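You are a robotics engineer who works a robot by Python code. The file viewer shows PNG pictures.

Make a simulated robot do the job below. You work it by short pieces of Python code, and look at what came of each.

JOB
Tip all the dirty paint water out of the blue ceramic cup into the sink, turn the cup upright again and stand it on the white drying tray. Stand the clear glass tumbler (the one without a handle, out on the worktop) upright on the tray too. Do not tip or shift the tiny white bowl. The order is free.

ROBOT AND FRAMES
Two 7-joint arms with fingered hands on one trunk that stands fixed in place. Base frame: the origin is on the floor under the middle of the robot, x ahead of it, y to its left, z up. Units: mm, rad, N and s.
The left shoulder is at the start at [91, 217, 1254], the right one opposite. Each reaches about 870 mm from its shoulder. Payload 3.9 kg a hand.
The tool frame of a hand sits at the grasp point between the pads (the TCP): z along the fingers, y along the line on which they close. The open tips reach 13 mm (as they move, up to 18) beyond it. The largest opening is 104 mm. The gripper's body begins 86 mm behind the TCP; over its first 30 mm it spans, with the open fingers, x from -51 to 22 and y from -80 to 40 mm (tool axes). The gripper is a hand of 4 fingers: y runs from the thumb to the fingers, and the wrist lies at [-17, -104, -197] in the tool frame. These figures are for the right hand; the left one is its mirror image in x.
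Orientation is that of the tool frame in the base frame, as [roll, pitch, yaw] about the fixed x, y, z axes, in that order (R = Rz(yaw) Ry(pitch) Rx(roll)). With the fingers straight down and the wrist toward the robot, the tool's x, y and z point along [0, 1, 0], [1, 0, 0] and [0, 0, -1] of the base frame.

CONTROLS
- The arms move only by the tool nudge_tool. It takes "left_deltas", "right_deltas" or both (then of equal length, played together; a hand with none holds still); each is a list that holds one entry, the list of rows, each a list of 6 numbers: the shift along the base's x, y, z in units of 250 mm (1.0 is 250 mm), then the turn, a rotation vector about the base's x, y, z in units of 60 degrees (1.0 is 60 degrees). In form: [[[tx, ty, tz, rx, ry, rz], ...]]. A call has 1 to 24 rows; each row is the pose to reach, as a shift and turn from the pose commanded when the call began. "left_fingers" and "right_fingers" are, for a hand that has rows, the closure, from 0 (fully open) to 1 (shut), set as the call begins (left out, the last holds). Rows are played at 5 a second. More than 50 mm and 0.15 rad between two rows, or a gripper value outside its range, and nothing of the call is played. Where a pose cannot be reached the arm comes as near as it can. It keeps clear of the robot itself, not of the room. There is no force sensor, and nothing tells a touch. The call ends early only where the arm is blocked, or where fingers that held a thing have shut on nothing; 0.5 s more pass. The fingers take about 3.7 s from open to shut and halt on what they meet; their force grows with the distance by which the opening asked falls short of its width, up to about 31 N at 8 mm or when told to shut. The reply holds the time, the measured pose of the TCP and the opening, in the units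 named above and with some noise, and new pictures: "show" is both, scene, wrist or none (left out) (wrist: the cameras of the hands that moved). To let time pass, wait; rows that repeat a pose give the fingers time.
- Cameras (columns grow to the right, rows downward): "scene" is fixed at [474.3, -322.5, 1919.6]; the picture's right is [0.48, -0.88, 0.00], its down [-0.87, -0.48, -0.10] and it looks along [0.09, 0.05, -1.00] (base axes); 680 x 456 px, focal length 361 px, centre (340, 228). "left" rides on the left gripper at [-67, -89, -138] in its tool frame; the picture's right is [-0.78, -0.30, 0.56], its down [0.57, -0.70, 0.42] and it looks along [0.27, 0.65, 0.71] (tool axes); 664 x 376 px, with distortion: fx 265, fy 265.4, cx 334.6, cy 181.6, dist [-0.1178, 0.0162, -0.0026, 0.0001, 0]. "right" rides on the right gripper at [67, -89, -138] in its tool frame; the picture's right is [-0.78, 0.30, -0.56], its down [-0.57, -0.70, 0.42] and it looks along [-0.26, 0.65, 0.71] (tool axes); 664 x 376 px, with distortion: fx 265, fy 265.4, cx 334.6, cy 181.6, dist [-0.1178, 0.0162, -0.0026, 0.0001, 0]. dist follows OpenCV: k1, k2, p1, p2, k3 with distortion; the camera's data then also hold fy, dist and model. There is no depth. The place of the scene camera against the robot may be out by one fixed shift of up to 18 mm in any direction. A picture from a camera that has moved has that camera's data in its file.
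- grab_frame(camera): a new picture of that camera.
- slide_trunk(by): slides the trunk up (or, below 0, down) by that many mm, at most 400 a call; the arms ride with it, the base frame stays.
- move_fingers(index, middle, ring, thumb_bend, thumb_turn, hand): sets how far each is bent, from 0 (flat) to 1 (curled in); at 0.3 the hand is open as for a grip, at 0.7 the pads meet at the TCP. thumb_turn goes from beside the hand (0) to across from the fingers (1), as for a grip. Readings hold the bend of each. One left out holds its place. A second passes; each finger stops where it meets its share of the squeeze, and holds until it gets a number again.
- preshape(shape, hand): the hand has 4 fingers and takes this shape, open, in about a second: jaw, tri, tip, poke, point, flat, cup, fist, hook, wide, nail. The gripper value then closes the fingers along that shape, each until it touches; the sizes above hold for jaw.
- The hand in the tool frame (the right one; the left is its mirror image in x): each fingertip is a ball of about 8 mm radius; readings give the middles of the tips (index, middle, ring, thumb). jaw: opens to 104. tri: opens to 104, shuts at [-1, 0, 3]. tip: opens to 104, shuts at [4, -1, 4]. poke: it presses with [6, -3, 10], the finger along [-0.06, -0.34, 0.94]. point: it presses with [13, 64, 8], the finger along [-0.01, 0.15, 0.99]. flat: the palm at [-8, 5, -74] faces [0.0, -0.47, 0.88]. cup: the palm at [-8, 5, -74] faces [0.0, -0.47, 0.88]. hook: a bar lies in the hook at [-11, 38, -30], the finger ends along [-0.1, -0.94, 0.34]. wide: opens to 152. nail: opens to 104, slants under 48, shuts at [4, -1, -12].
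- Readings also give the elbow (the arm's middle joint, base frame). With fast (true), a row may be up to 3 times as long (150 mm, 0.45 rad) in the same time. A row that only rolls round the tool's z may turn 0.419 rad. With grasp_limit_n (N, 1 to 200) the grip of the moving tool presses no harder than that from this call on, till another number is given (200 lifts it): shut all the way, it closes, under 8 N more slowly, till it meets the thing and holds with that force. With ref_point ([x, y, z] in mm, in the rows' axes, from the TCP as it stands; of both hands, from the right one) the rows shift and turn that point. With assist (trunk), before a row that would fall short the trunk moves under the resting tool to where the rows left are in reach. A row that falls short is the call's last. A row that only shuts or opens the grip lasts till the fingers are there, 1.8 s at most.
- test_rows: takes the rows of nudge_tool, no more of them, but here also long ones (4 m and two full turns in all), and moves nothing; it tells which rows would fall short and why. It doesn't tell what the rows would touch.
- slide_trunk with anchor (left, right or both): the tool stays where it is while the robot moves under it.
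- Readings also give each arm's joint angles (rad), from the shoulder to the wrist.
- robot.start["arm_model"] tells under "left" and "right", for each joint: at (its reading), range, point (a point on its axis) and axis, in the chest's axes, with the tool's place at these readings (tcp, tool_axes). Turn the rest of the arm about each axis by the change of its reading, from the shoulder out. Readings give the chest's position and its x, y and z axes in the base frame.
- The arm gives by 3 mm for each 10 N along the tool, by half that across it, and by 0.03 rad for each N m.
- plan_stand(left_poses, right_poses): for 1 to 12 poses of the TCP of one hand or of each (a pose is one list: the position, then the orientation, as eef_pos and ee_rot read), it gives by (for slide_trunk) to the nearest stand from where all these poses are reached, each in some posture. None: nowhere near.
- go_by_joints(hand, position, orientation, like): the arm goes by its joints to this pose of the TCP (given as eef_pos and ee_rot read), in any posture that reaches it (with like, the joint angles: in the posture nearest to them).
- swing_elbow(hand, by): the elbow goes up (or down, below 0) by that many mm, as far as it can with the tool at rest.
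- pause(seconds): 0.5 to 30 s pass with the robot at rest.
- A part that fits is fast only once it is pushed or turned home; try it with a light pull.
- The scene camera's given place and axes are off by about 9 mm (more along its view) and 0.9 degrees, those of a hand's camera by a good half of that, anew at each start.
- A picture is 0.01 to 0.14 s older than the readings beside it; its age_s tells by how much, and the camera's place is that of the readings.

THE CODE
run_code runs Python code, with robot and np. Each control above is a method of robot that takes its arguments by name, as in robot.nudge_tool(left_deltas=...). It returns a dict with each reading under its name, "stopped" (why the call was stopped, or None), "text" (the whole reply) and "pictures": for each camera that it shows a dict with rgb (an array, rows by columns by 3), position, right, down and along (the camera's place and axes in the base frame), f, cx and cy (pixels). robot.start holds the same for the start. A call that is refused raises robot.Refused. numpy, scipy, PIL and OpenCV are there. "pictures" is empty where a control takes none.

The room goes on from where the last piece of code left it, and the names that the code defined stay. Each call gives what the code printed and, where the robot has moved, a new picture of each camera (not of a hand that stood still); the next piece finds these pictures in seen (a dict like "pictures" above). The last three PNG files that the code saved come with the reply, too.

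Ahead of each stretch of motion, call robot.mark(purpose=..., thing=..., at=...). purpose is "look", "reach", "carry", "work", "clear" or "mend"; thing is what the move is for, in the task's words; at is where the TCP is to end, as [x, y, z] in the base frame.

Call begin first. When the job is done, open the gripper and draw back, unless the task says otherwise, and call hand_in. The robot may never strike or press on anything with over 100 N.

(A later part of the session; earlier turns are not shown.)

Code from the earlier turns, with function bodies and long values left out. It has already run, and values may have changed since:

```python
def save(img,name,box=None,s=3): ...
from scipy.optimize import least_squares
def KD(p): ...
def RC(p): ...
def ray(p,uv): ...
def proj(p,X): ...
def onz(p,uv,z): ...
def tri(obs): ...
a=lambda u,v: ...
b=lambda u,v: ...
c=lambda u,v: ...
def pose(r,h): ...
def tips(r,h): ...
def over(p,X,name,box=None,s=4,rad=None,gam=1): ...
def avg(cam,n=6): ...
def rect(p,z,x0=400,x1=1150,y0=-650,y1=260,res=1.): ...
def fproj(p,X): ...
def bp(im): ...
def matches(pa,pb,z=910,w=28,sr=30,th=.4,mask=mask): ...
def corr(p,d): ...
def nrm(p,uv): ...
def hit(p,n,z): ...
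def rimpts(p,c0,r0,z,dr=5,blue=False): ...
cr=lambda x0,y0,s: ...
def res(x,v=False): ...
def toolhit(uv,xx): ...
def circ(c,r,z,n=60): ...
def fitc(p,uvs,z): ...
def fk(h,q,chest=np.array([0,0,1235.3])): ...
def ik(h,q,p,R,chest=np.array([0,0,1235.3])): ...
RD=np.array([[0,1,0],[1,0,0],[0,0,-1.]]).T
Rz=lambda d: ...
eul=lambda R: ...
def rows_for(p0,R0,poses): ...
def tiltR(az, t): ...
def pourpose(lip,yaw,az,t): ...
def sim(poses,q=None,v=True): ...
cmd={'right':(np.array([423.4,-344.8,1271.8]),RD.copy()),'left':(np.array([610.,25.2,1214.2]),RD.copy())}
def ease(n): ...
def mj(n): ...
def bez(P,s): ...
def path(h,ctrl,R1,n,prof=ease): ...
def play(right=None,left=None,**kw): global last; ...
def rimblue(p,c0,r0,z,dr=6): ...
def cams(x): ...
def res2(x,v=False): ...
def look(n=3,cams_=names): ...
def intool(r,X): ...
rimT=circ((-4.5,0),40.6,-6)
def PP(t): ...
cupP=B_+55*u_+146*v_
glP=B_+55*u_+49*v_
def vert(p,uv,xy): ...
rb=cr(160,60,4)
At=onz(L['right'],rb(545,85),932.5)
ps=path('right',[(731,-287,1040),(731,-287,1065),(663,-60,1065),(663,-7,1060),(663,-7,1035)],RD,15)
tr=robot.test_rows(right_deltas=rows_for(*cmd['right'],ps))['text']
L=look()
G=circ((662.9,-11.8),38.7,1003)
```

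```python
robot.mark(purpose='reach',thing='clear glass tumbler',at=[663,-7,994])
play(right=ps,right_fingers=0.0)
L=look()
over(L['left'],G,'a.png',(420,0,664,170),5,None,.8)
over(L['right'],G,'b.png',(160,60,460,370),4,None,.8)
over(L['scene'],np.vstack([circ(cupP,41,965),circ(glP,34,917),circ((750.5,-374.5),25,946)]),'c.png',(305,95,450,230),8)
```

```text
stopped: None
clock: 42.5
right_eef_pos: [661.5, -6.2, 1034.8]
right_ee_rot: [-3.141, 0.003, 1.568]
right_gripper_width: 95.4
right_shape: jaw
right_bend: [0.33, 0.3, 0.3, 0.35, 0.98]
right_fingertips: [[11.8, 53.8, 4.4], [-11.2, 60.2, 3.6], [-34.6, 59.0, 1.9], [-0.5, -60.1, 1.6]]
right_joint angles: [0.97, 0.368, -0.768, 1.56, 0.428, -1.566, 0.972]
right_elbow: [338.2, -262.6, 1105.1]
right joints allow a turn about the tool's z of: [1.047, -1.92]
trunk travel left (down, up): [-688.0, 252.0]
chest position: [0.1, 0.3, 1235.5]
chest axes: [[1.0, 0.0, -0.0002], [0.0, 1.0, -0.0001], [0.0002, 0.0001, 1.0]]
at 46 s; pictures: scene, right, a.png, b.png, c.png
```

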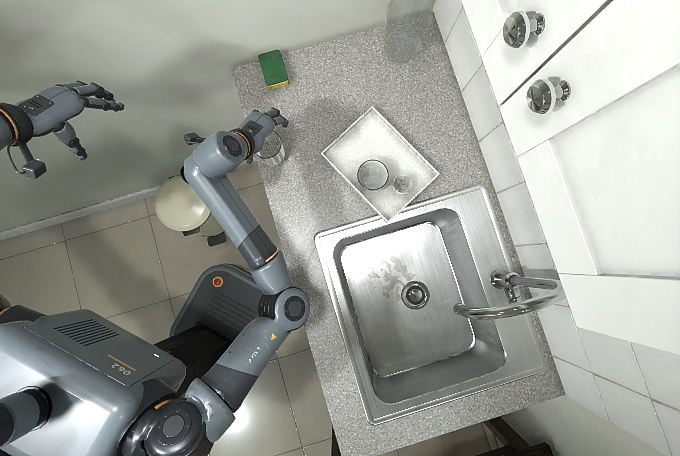

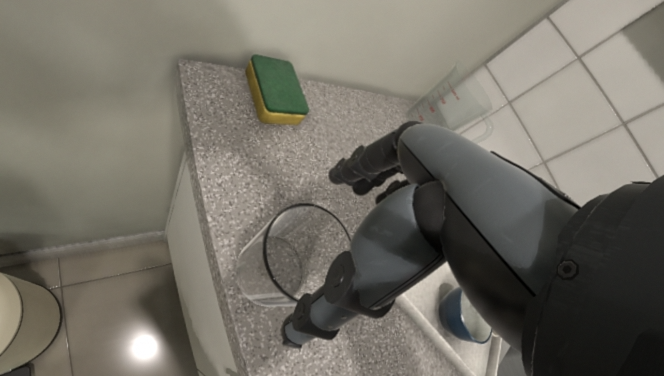

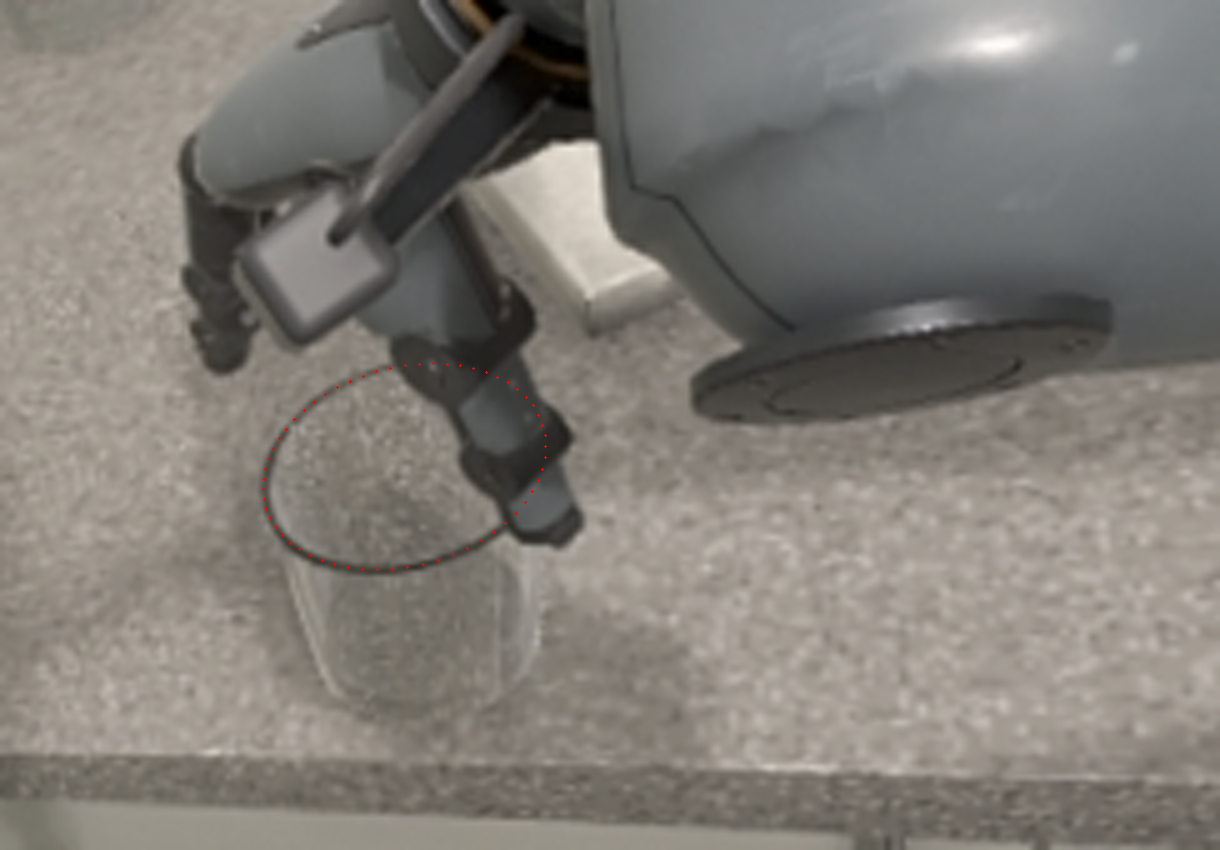

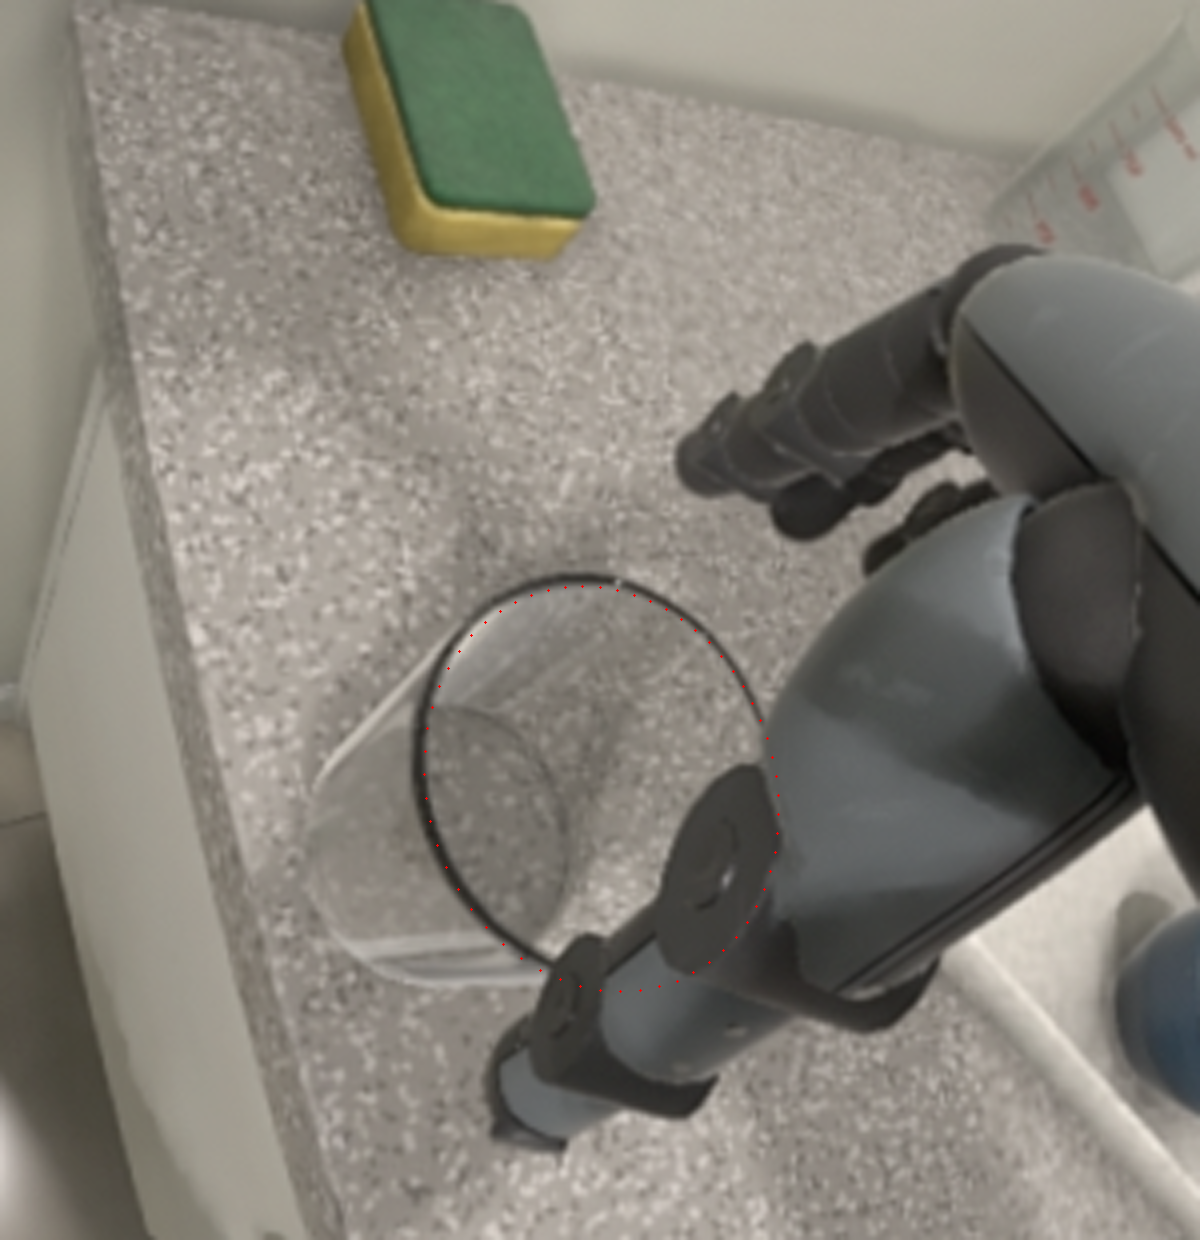

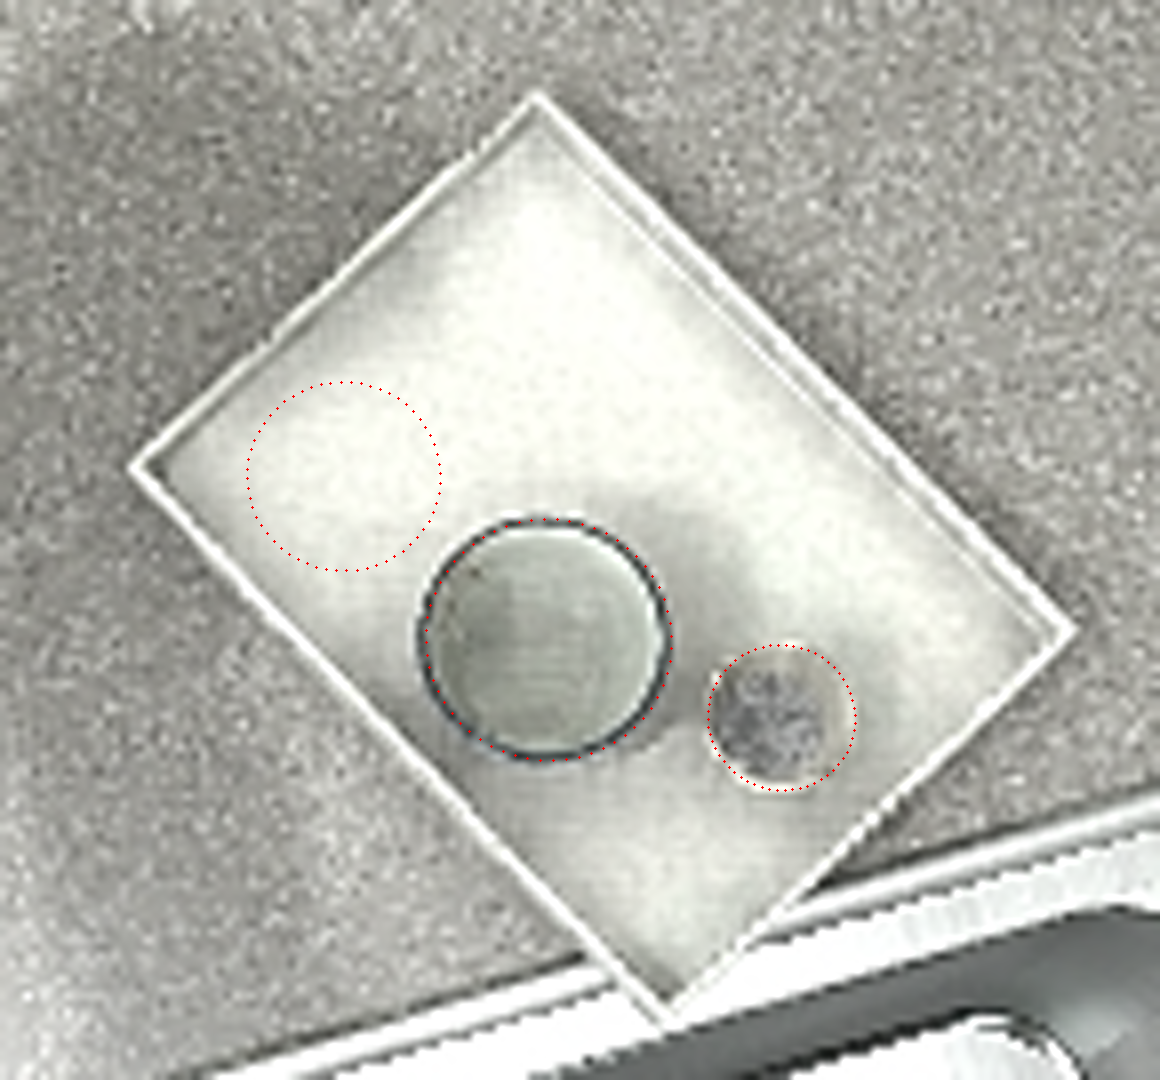

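```python
play(right=path('right',[(664,-6.5,994.5)],RD,5))
if not last['stopped']: play(right=[cmd['right']],right_fingers=1.0,grasp_limit_n=14)
L=look(2);Sg2=last
over(L['left'],G,'a.png',(420,0,664,170),5,None,.8)
over(L['right'],G,'b.png',(160,60,460,370),4,None,.8)
```

```text
stopped: None
clock: 49.7
right_eef_pos: [662.9, -6.7, 994.8]
right_ee_rot: [-3.141, 0.003, 1.568]
right_gripper_width: 95.4
right_shape: jaw
right_bend: [0.33, 0.3, 0.3, 0.35, 0.98]
right_fingertips: [[11.8, 53.8, 4.4], [-11.2, 60.2, 3.6], [-34.6, 59.0, 1.9], [-0.5, -60.1, 1.6]]
right_joint angles: [0.913, 0.36, -0.806, 1.531, 0.382, -1.489, 0.986]
right_elbow: [329.0, -262.8, 1090.7]
right joints allow a turn about the tool's z of: [1.396, -1.92]
trunk travel left (down, up): [-688.0, 252.0]
chest position: [0.1, 0.3, 1235.5]
chest axes: [[1.0, 0.0, -0.0002], [0.0, 1.0, -0.0001], [0.0002, 0.0001, 1.0]]
stopped: None
clock: 54.0
right_eef_pos: [662.9, -6.6, 995.0]
right_ee_rot: [-3.141, 0.003, 1.568]
right_gripper_width: 0.1
right_shape: jaw
right_bend: [0.7, 0.71, 0.71, 0.7, 1.0]
right_fingertips: [[6.3, 4.4, 4.1], [-11.3, 2.9, 2.6], [-30.5, 5.0, 0.6], [-0.4, -5.8, 1.9]]
right_joint angles: [0.913, 0.36, -0.806, 1.531, 0.382, -1.489, 0.986]
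right_elbow: [329.0, -262.8, 1090.7]
right joints allow a turn about the tool's z of: [1.396, -1.92]
trunk travel left (down, up): [-688.0, 252.0]
chest position: [0.1, 0.3, 1235.5]
chest axes: [[1.0, 0.0, -0.0002], [0.0, 1.0, -0.0001], [0.0002, 0.0001, 1.0]]
at 54 s; pictures: scene, right, a.png, b.png
```

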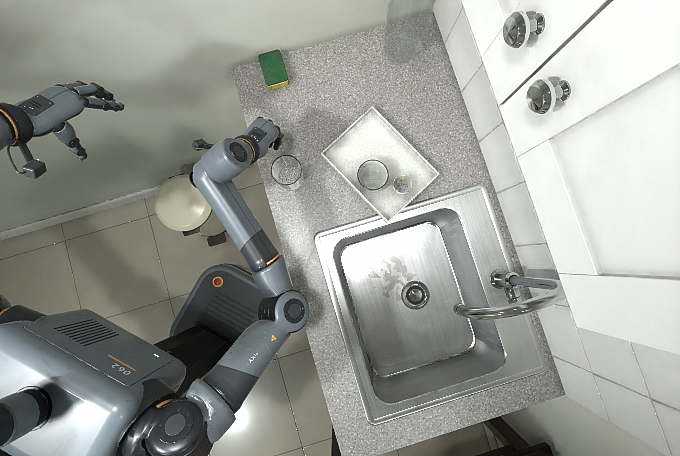

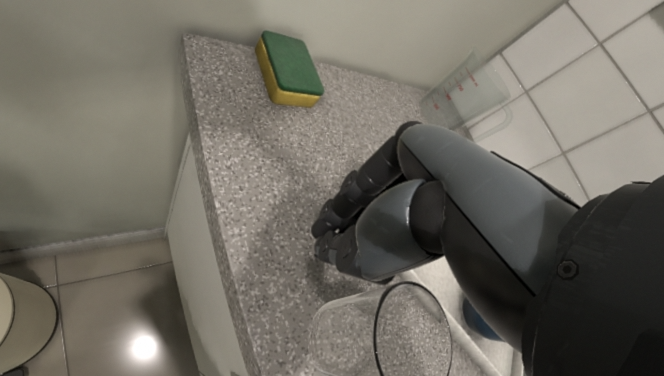

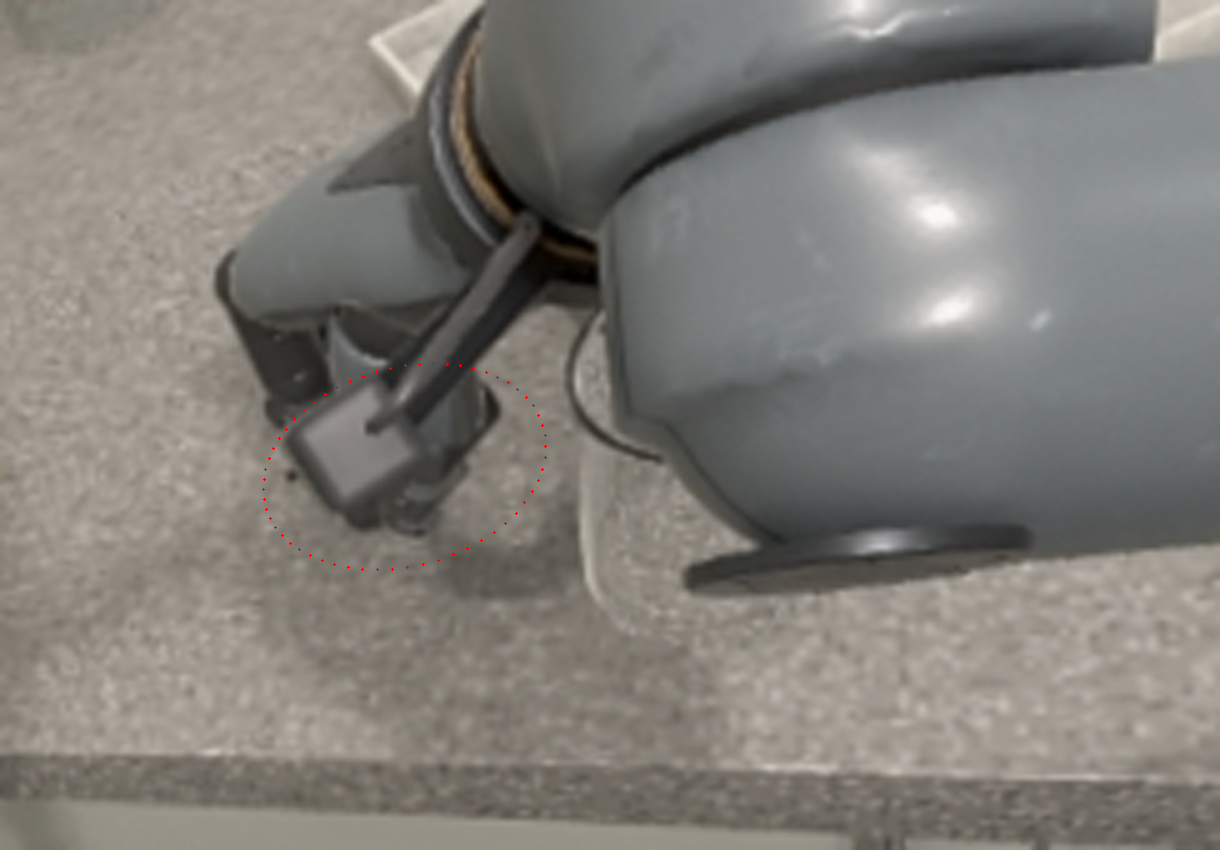

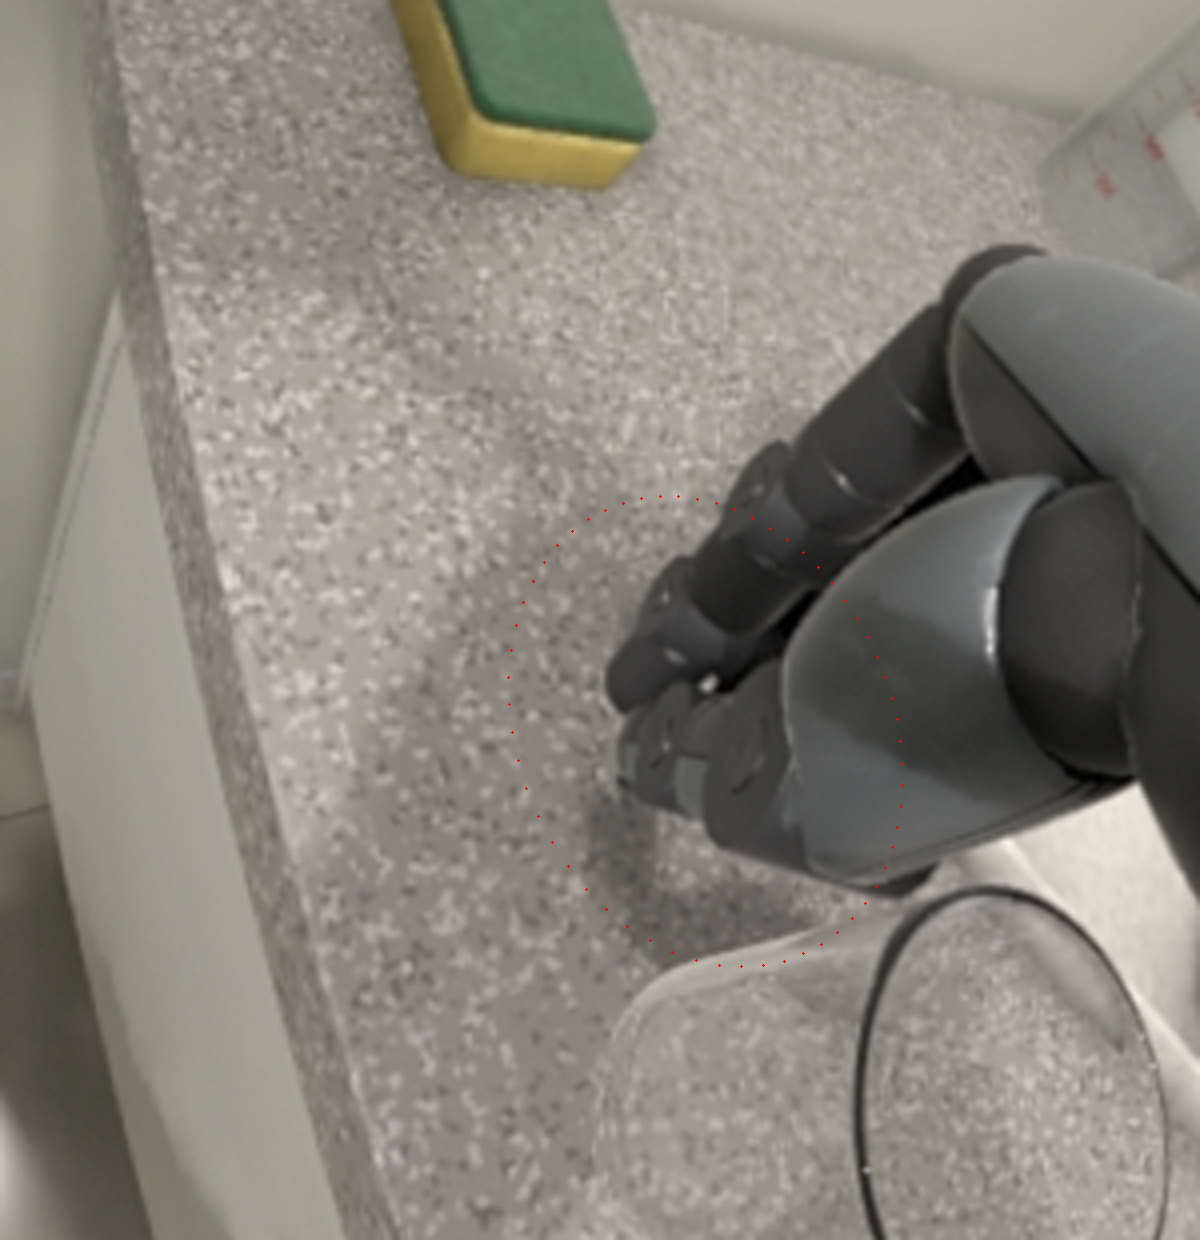

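```python
L=look(4)
def fitrim(views,c0,z0=1003,r0=38.7,dr=6):
    c=np.array(c0,float)
    for it in range(3):
        N=[(p,nrm(p,rimpts(p,c,r0,z0,dr))) for p in views]
        f=lambda x:np.concatenate([np.linalg.norm(hit(p,n_,x[2])[:,:2]-x[:2],axis=1)-r0 for p,n_ in N]+[[(x[2]-z0)/5]])
        s=least_squares(f,np.r_[c,z0],loss='cauchy',f_scale=.6);c=s.x[:2]
    return s.x,np.median(np.abs(f(s.x)))
c0=onz(L['scene'],(286,169.5),1003);print(c0)
print(fitrim([L['scene']],c0[:2]));g,e=fitrim([L['scene'],L['right']],c0[:2]);print(g,e)
G=np.vstack([circ(g,38.7,g[2]),circ(g,33,913)])
over(L['scene'],G,'a.png',(245,110,330,210),10)
over(L['right'],G,'b.png',(280,180,500,376),5)
```

```text
[ 626.762  -91.865 1003.   ]
(array([ 626.816,  -90.923, 1000.822]), np.float64(0.2953960521085861))
[ 626.805  -91.605 1003.788] 0.4006846904647503
at 54 s; pictures: a.png, b.png
```

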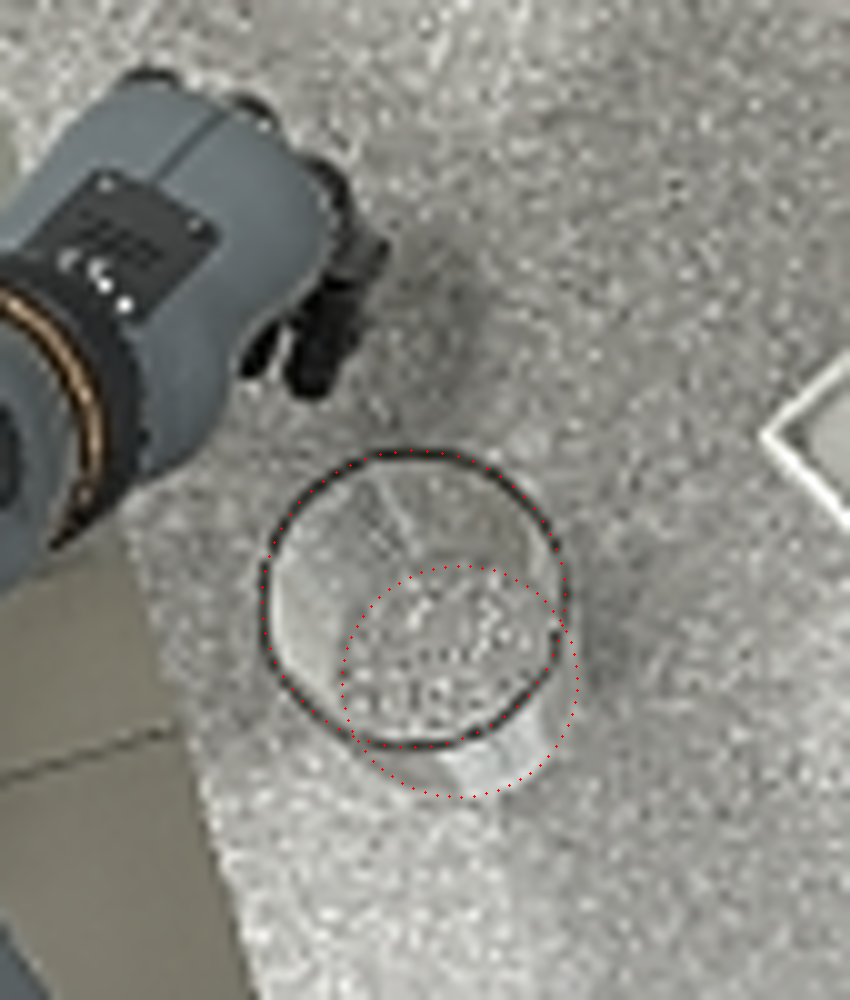

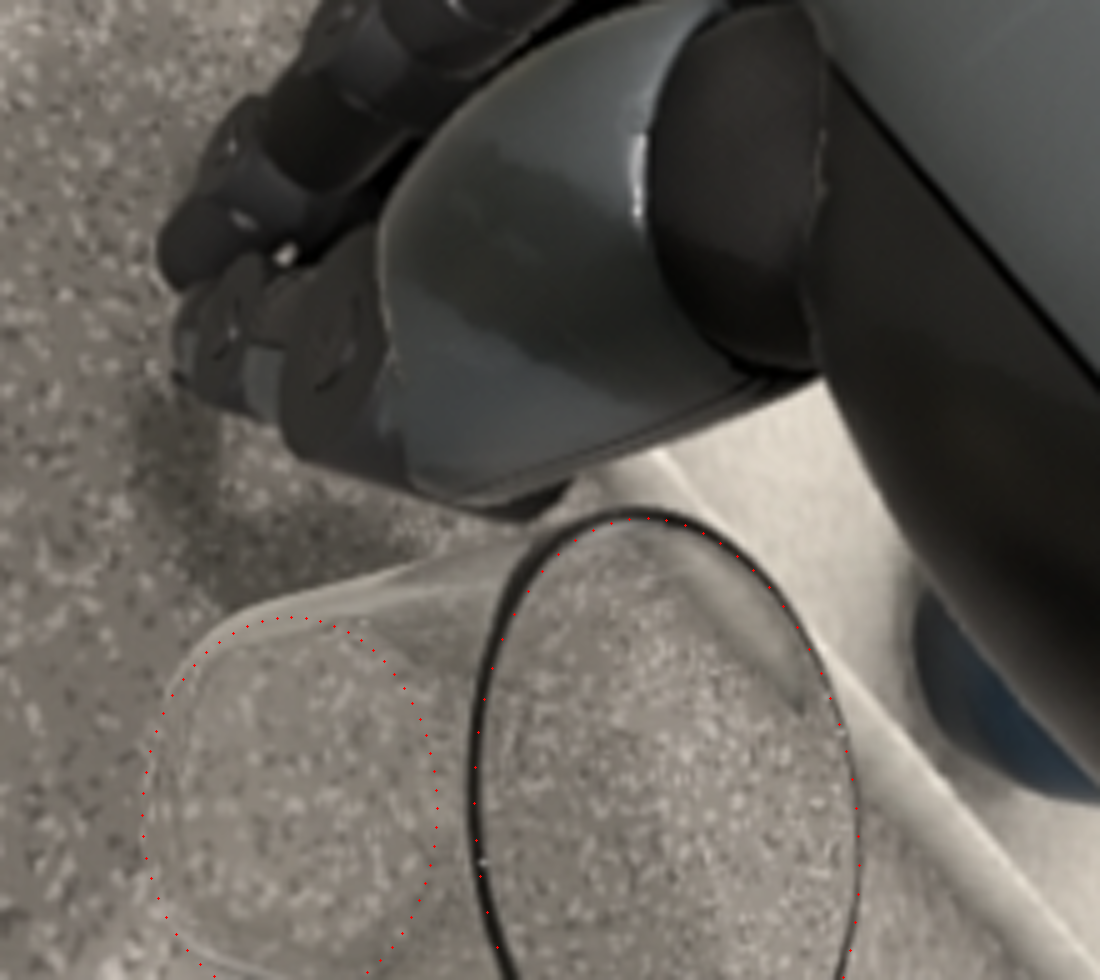

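```python
robot.mark(purpose='mend',thing='clear glass tumbler',at=[627,-87,997])
ps=path('right',[(664,-6.5,1040),(664,-6.5,1050),(627,-87,1050),(627,-87,1028)],RD,15)
print(np.array([p_ for p_,_ in ps]).round())
play(right=ps,right_fingers=0.0)
L=look(3)
print(fitrim([L['left'],L['right']],g[:2]))
over(L['left'],G,'a.png',(460,0,664,170),6,None,.8)
over(L['right'],G,'b.png',(200,100,440,370),4,None,.8)
```

```text
[[ 664.   -7.  996.]
 [ 664.   -7. 1000.]
 [ 664.   -7. 1007.]
 [ 664.   -7. 1016.]
 [ 662.  -10. 1026.]
 [ 659.  -17. 1036.]
 [ 654.  -28. 1042.]
 [ 649.  -40. 1044.]
 [ 643.  -52. 1044.]
 [ 638.  -63. 1043.]
 [ 634.  -73. 1041.]
 [ 630.  -80. 1037.]
 [ 628.  -85. 1033.]
 [ 627.  -87. 1029.]
 [ 627.  -87. 1028.]]
stopped: None
clock: 57.5
right_eef_pos: [627.6, -87.4, 1027.2]
right_ee_rot: [3.141, 0.003, 1.568]
right_gripper_width: 96.5
right_shape: jaw
right_bend: [0.32, 0.3, 0.3, 0.34, 0.98]
right_fingertips: [[11.1, 56.2, 3.5], [-10.5, 59.8, 3.2], [-34.4, 59.0, 1.0], [-0.2, -59.4, 1.0]]
right_joint angles: [0.771, 0.553, -0.665, 1.838, 0.447, -1.602, 0.915]
right_elbow: [300.8, -327.6, 1080.2]
right joints allow a turn about the tool's z of: [0.698, -2.618]
trunk travel left (down, up): [-688.0, 252.0]
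chest position: [0.8, -0.1, 1234.1]
chest axes: [[1.0, 0.0, -0.0002], [0.0, 1.0, -0.0001], [0.0002, 0.0001, 1.0]]
(array([ 627.184,  -91.483, 1002.246]), np.float64(0.5163429109686177))
at 61 s; pictures: scene, right, a.png, b.png
```

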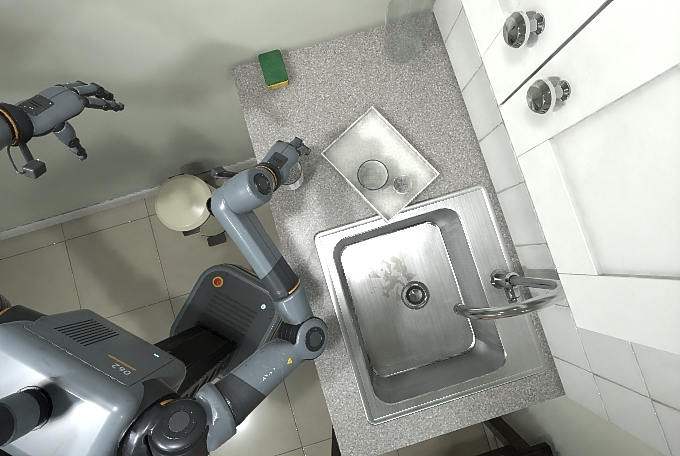

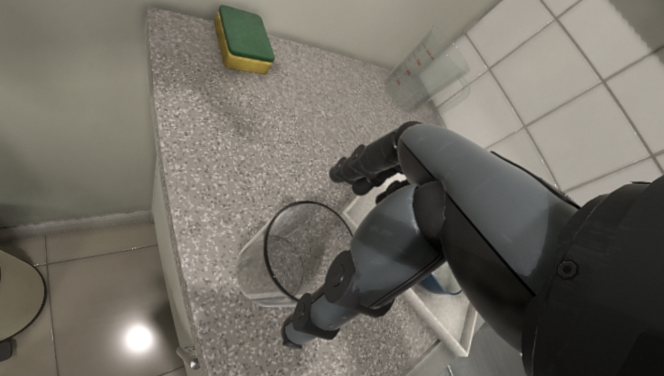

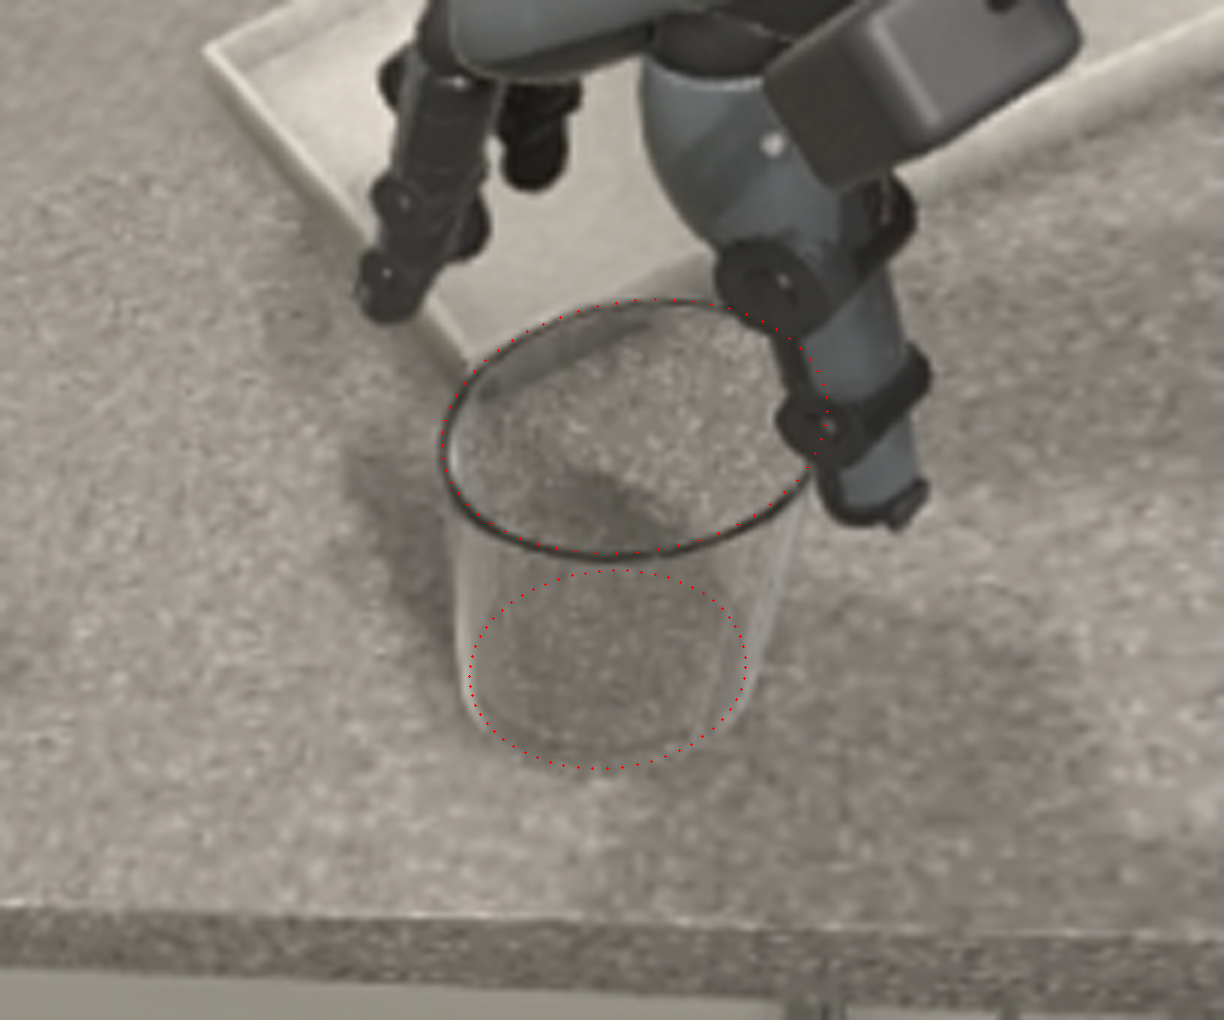

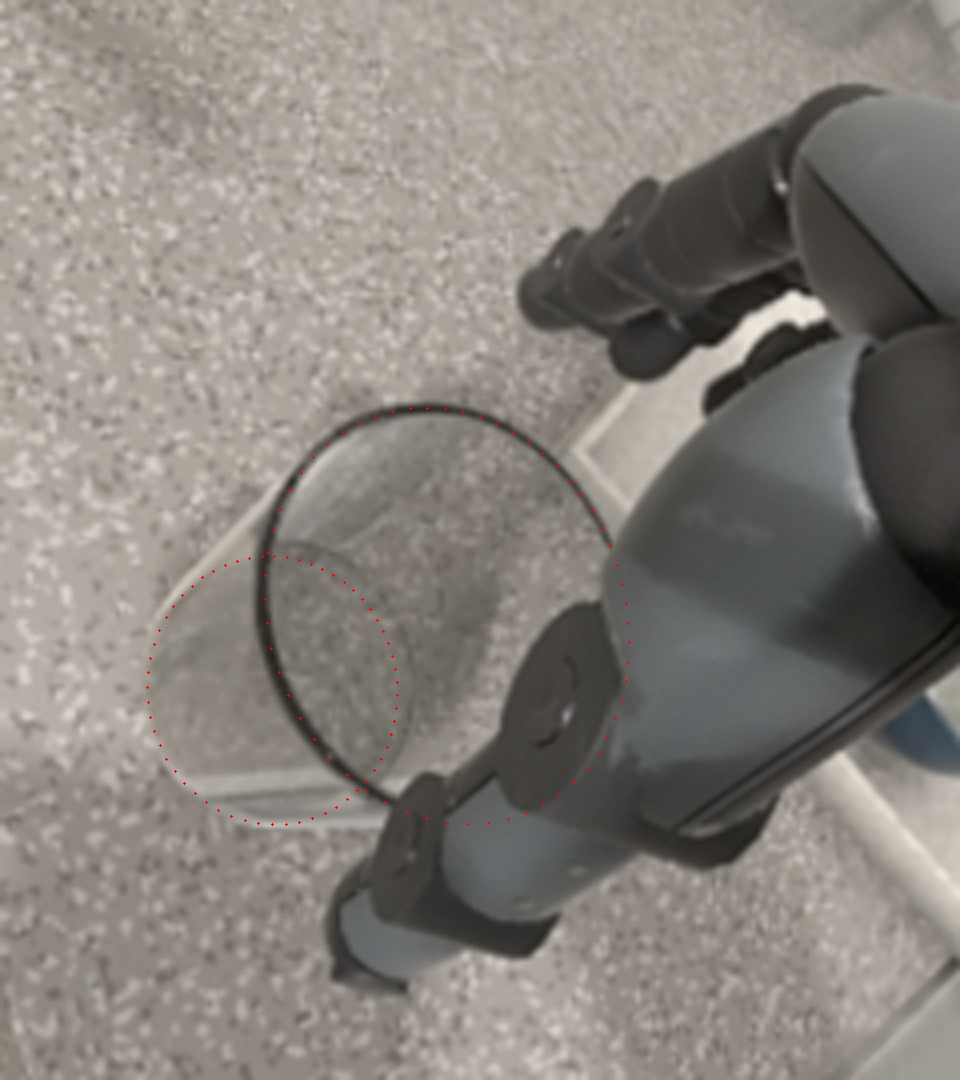

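```python
play(right=path('right',[(626.7,-88,996.5)],RD,4))
def fing(**kw):
    global last
    last=robot.move_fingers(hand='right',**kw)
    print('\n'.join(t for t in last['text'].split('\n') if not t.startswith(('left','chest','trunk'))))
fing(index=.39,middle=.38,ring=.45,thumb_bend=.38)
L=look(2)
G=circ((627.2,-91.5),38.7,1002.5)
over(L['left'],G,'a.png',(490,20,664,160),7,None,.8)
over(L['right'],G,'b.png',(200,100,440,370),4,None,.8)
```

```text
stopped: None
clock: 64.6
right_eef_pos: [626.3, -87.5, 996.6]
right_ee_rot: [-3.141, 0.003, 1.568]
right_gripper_width: 96.5
right_shape: jaw
right_bend: [0.32, 0.3, 0.3, 0.34, 0.98]
right_fingertips: [[11.1, 56.2, 3.5], [-10.5, 59.8, 3.2], [-34.4, 59.0, 1.0], [-0.2, -59.4, 1.0]]
right_joint angles: [0.724, 0.552, -0.696, 1.822, 0.405, -1.541, 0.923]
right_elbow: [289.0, -329.6, 1067.0]
right joints allow a turn about the tool's z of: [0.873, -2.618]
trunk travel left (down, up): [-688.0, 252.0]
chest position: [0.8, -0.1, 1234.1]
chest axes: [[1.0, 0.0, -0.0002], [0.0, 1.0, -0.0001], [0.0002, 0.0001, 1.0]]
clock: 66.1
right_eef_pos: [626.3, -87.3, 996.7]
right_ee_rot: [-3.141, 0.003, 1.568]
right_gripper_width: 92.3
right_shape: fingers
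right_bend: [0.32, 0.38, 0.39, 0.38, 0.98]
right_fingertips: [[11.1, 56.2, 3.5], [-11.1, 49.5, 2.7], [-34.4, 47.2, 2.3], [1.1, -51.8, 3.2]]
right_joint angles: [0.724, 0.552, -0.696, 1.822, 0.405, -1.541, 0.923]
right_elbow: [289.0, -329.6, 1067.0]
at 66 s; pictures: scene, right, a.png, b.png
```

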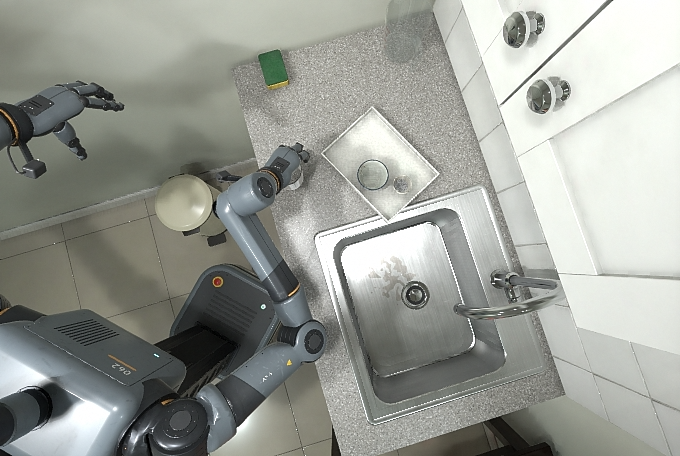

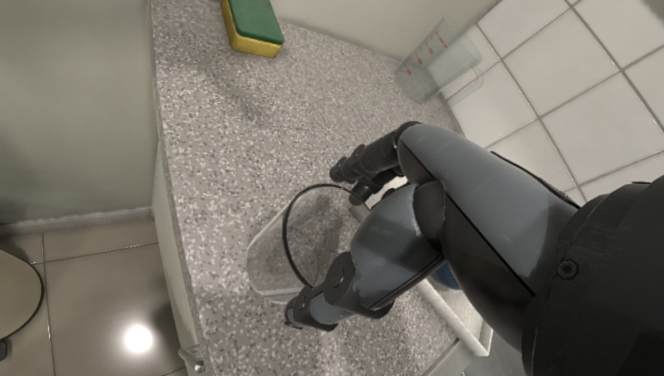

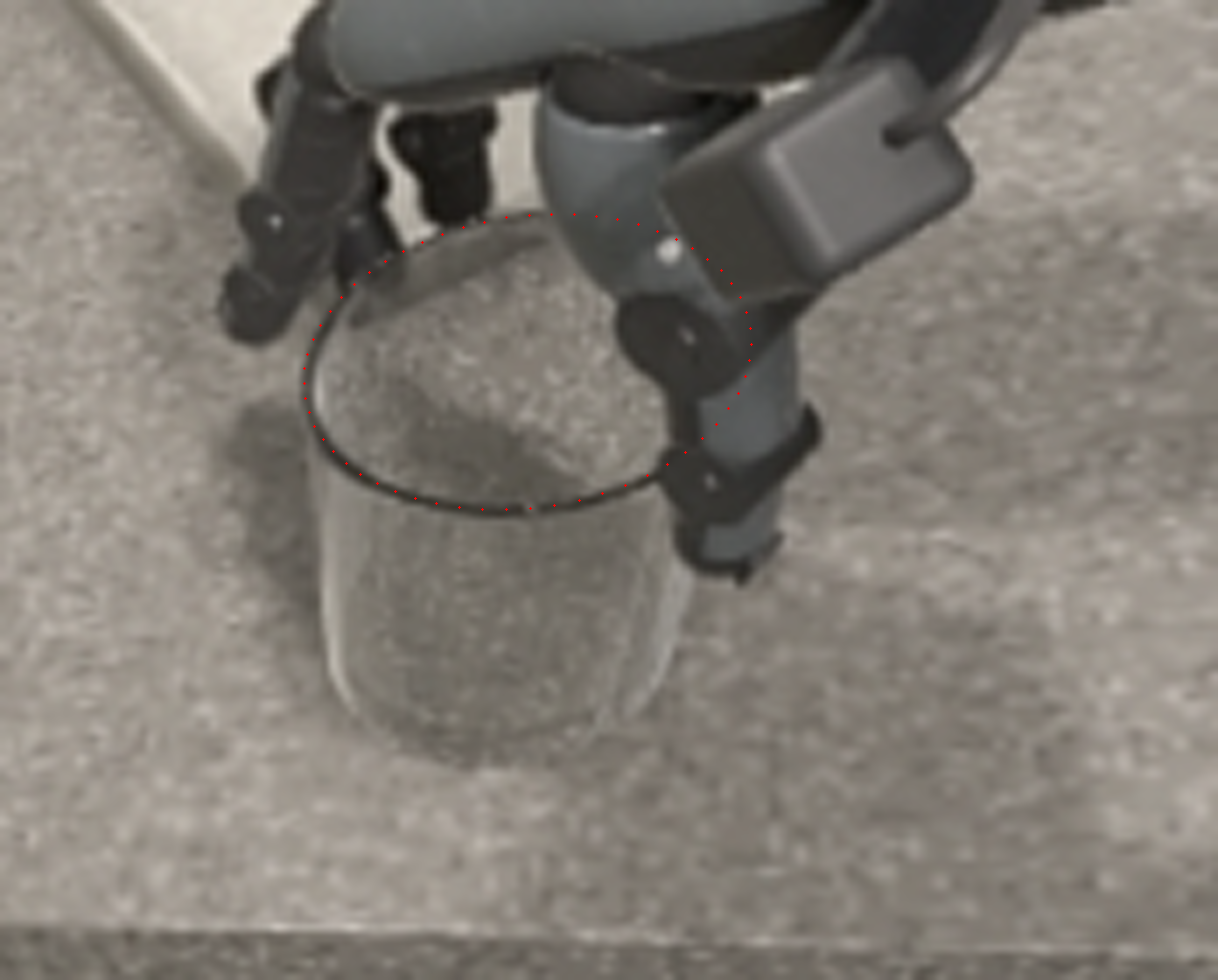

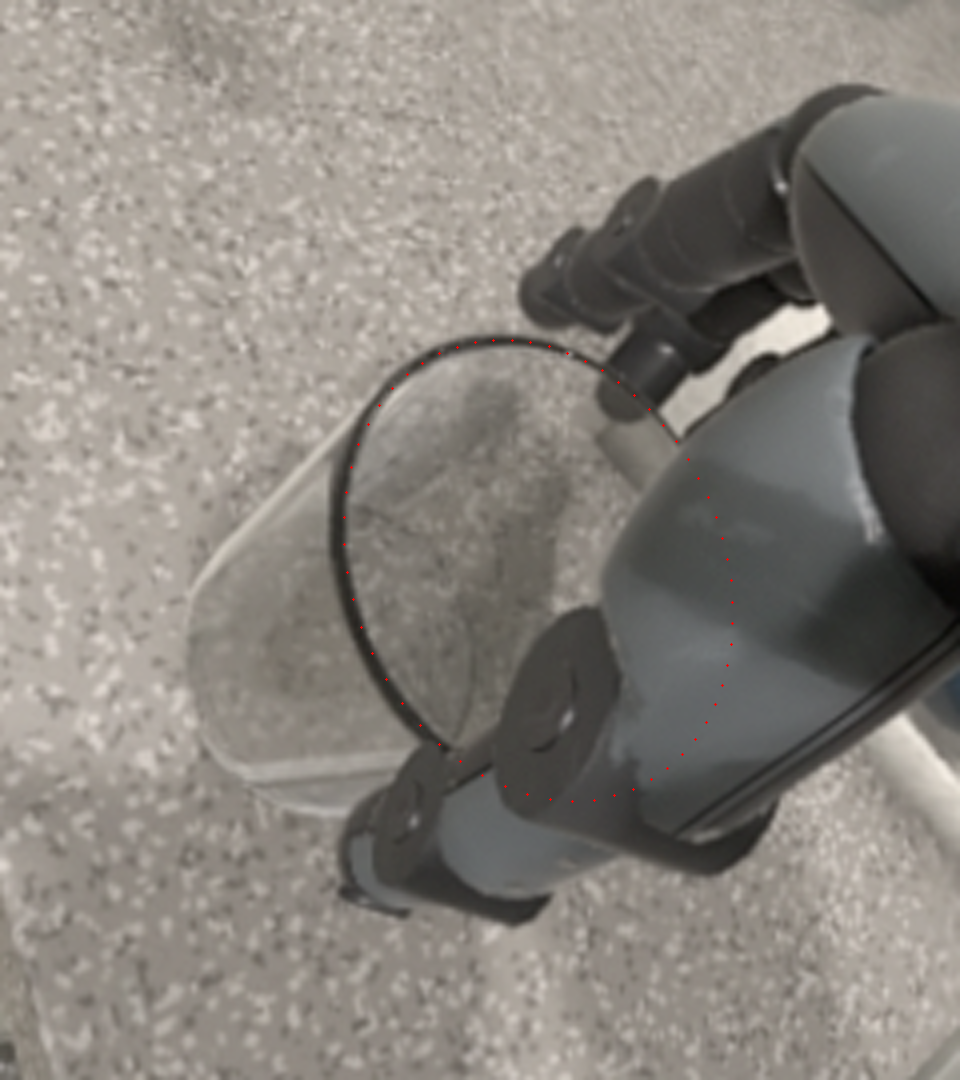

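```python
fing(index=.46,middle=.405,ring=.53,thumb_bend=.425)
L=look(2)
def rep():
    gg,e=fitrim([L['left'],L['right']],intool(last,[-4,0,-6])[:2],intool(last,[-4,0,-6])[2]);p_,R_=pose(last,'right');t=R_.T@(gg-p_)
    print('glass',gg,'tool',t,'tip dist',np.linalg.norm(np.array(last['right_fingertips'])[:,:2]-t[:2],axis=1))
rep()
over(L['left'],G,'a.png',(490,20,664,160),7,None,.8)
over(L['right'],G,'b.png',(200,100,440,370),4,None,.8)
```

```text
clock: 67.4
right_eef_pos: [626.5, -87.6, 996.4]
right_ee_rot: [-3.141, 0.003, 1.568]
right_gripper_width: 89.5
right_shape: fingers
right_bend: [0.32, 0.4, 0.53, 0.41, 0.97]
right_fingertips: [[12.1, 57.8, 3.7], [-10.8, 47.2, 4.6], [-32.2, 30.2, 1.1], [2.7, -48.1, 2.7]]
right_joint angles: [0.724, 0.552, -0.695, 1.82, 0.405, -1.541, 0.923]
right_elbow: [289.0, -329.6, 1067.0]
glass [ 622.562  -89.819 1004.379] tool [-2.254 -3.936 -7.97 ] tip dist [63.383 51.845 45.41  44.441]
at 67 s; pictures: scene, a.png, b.png
```

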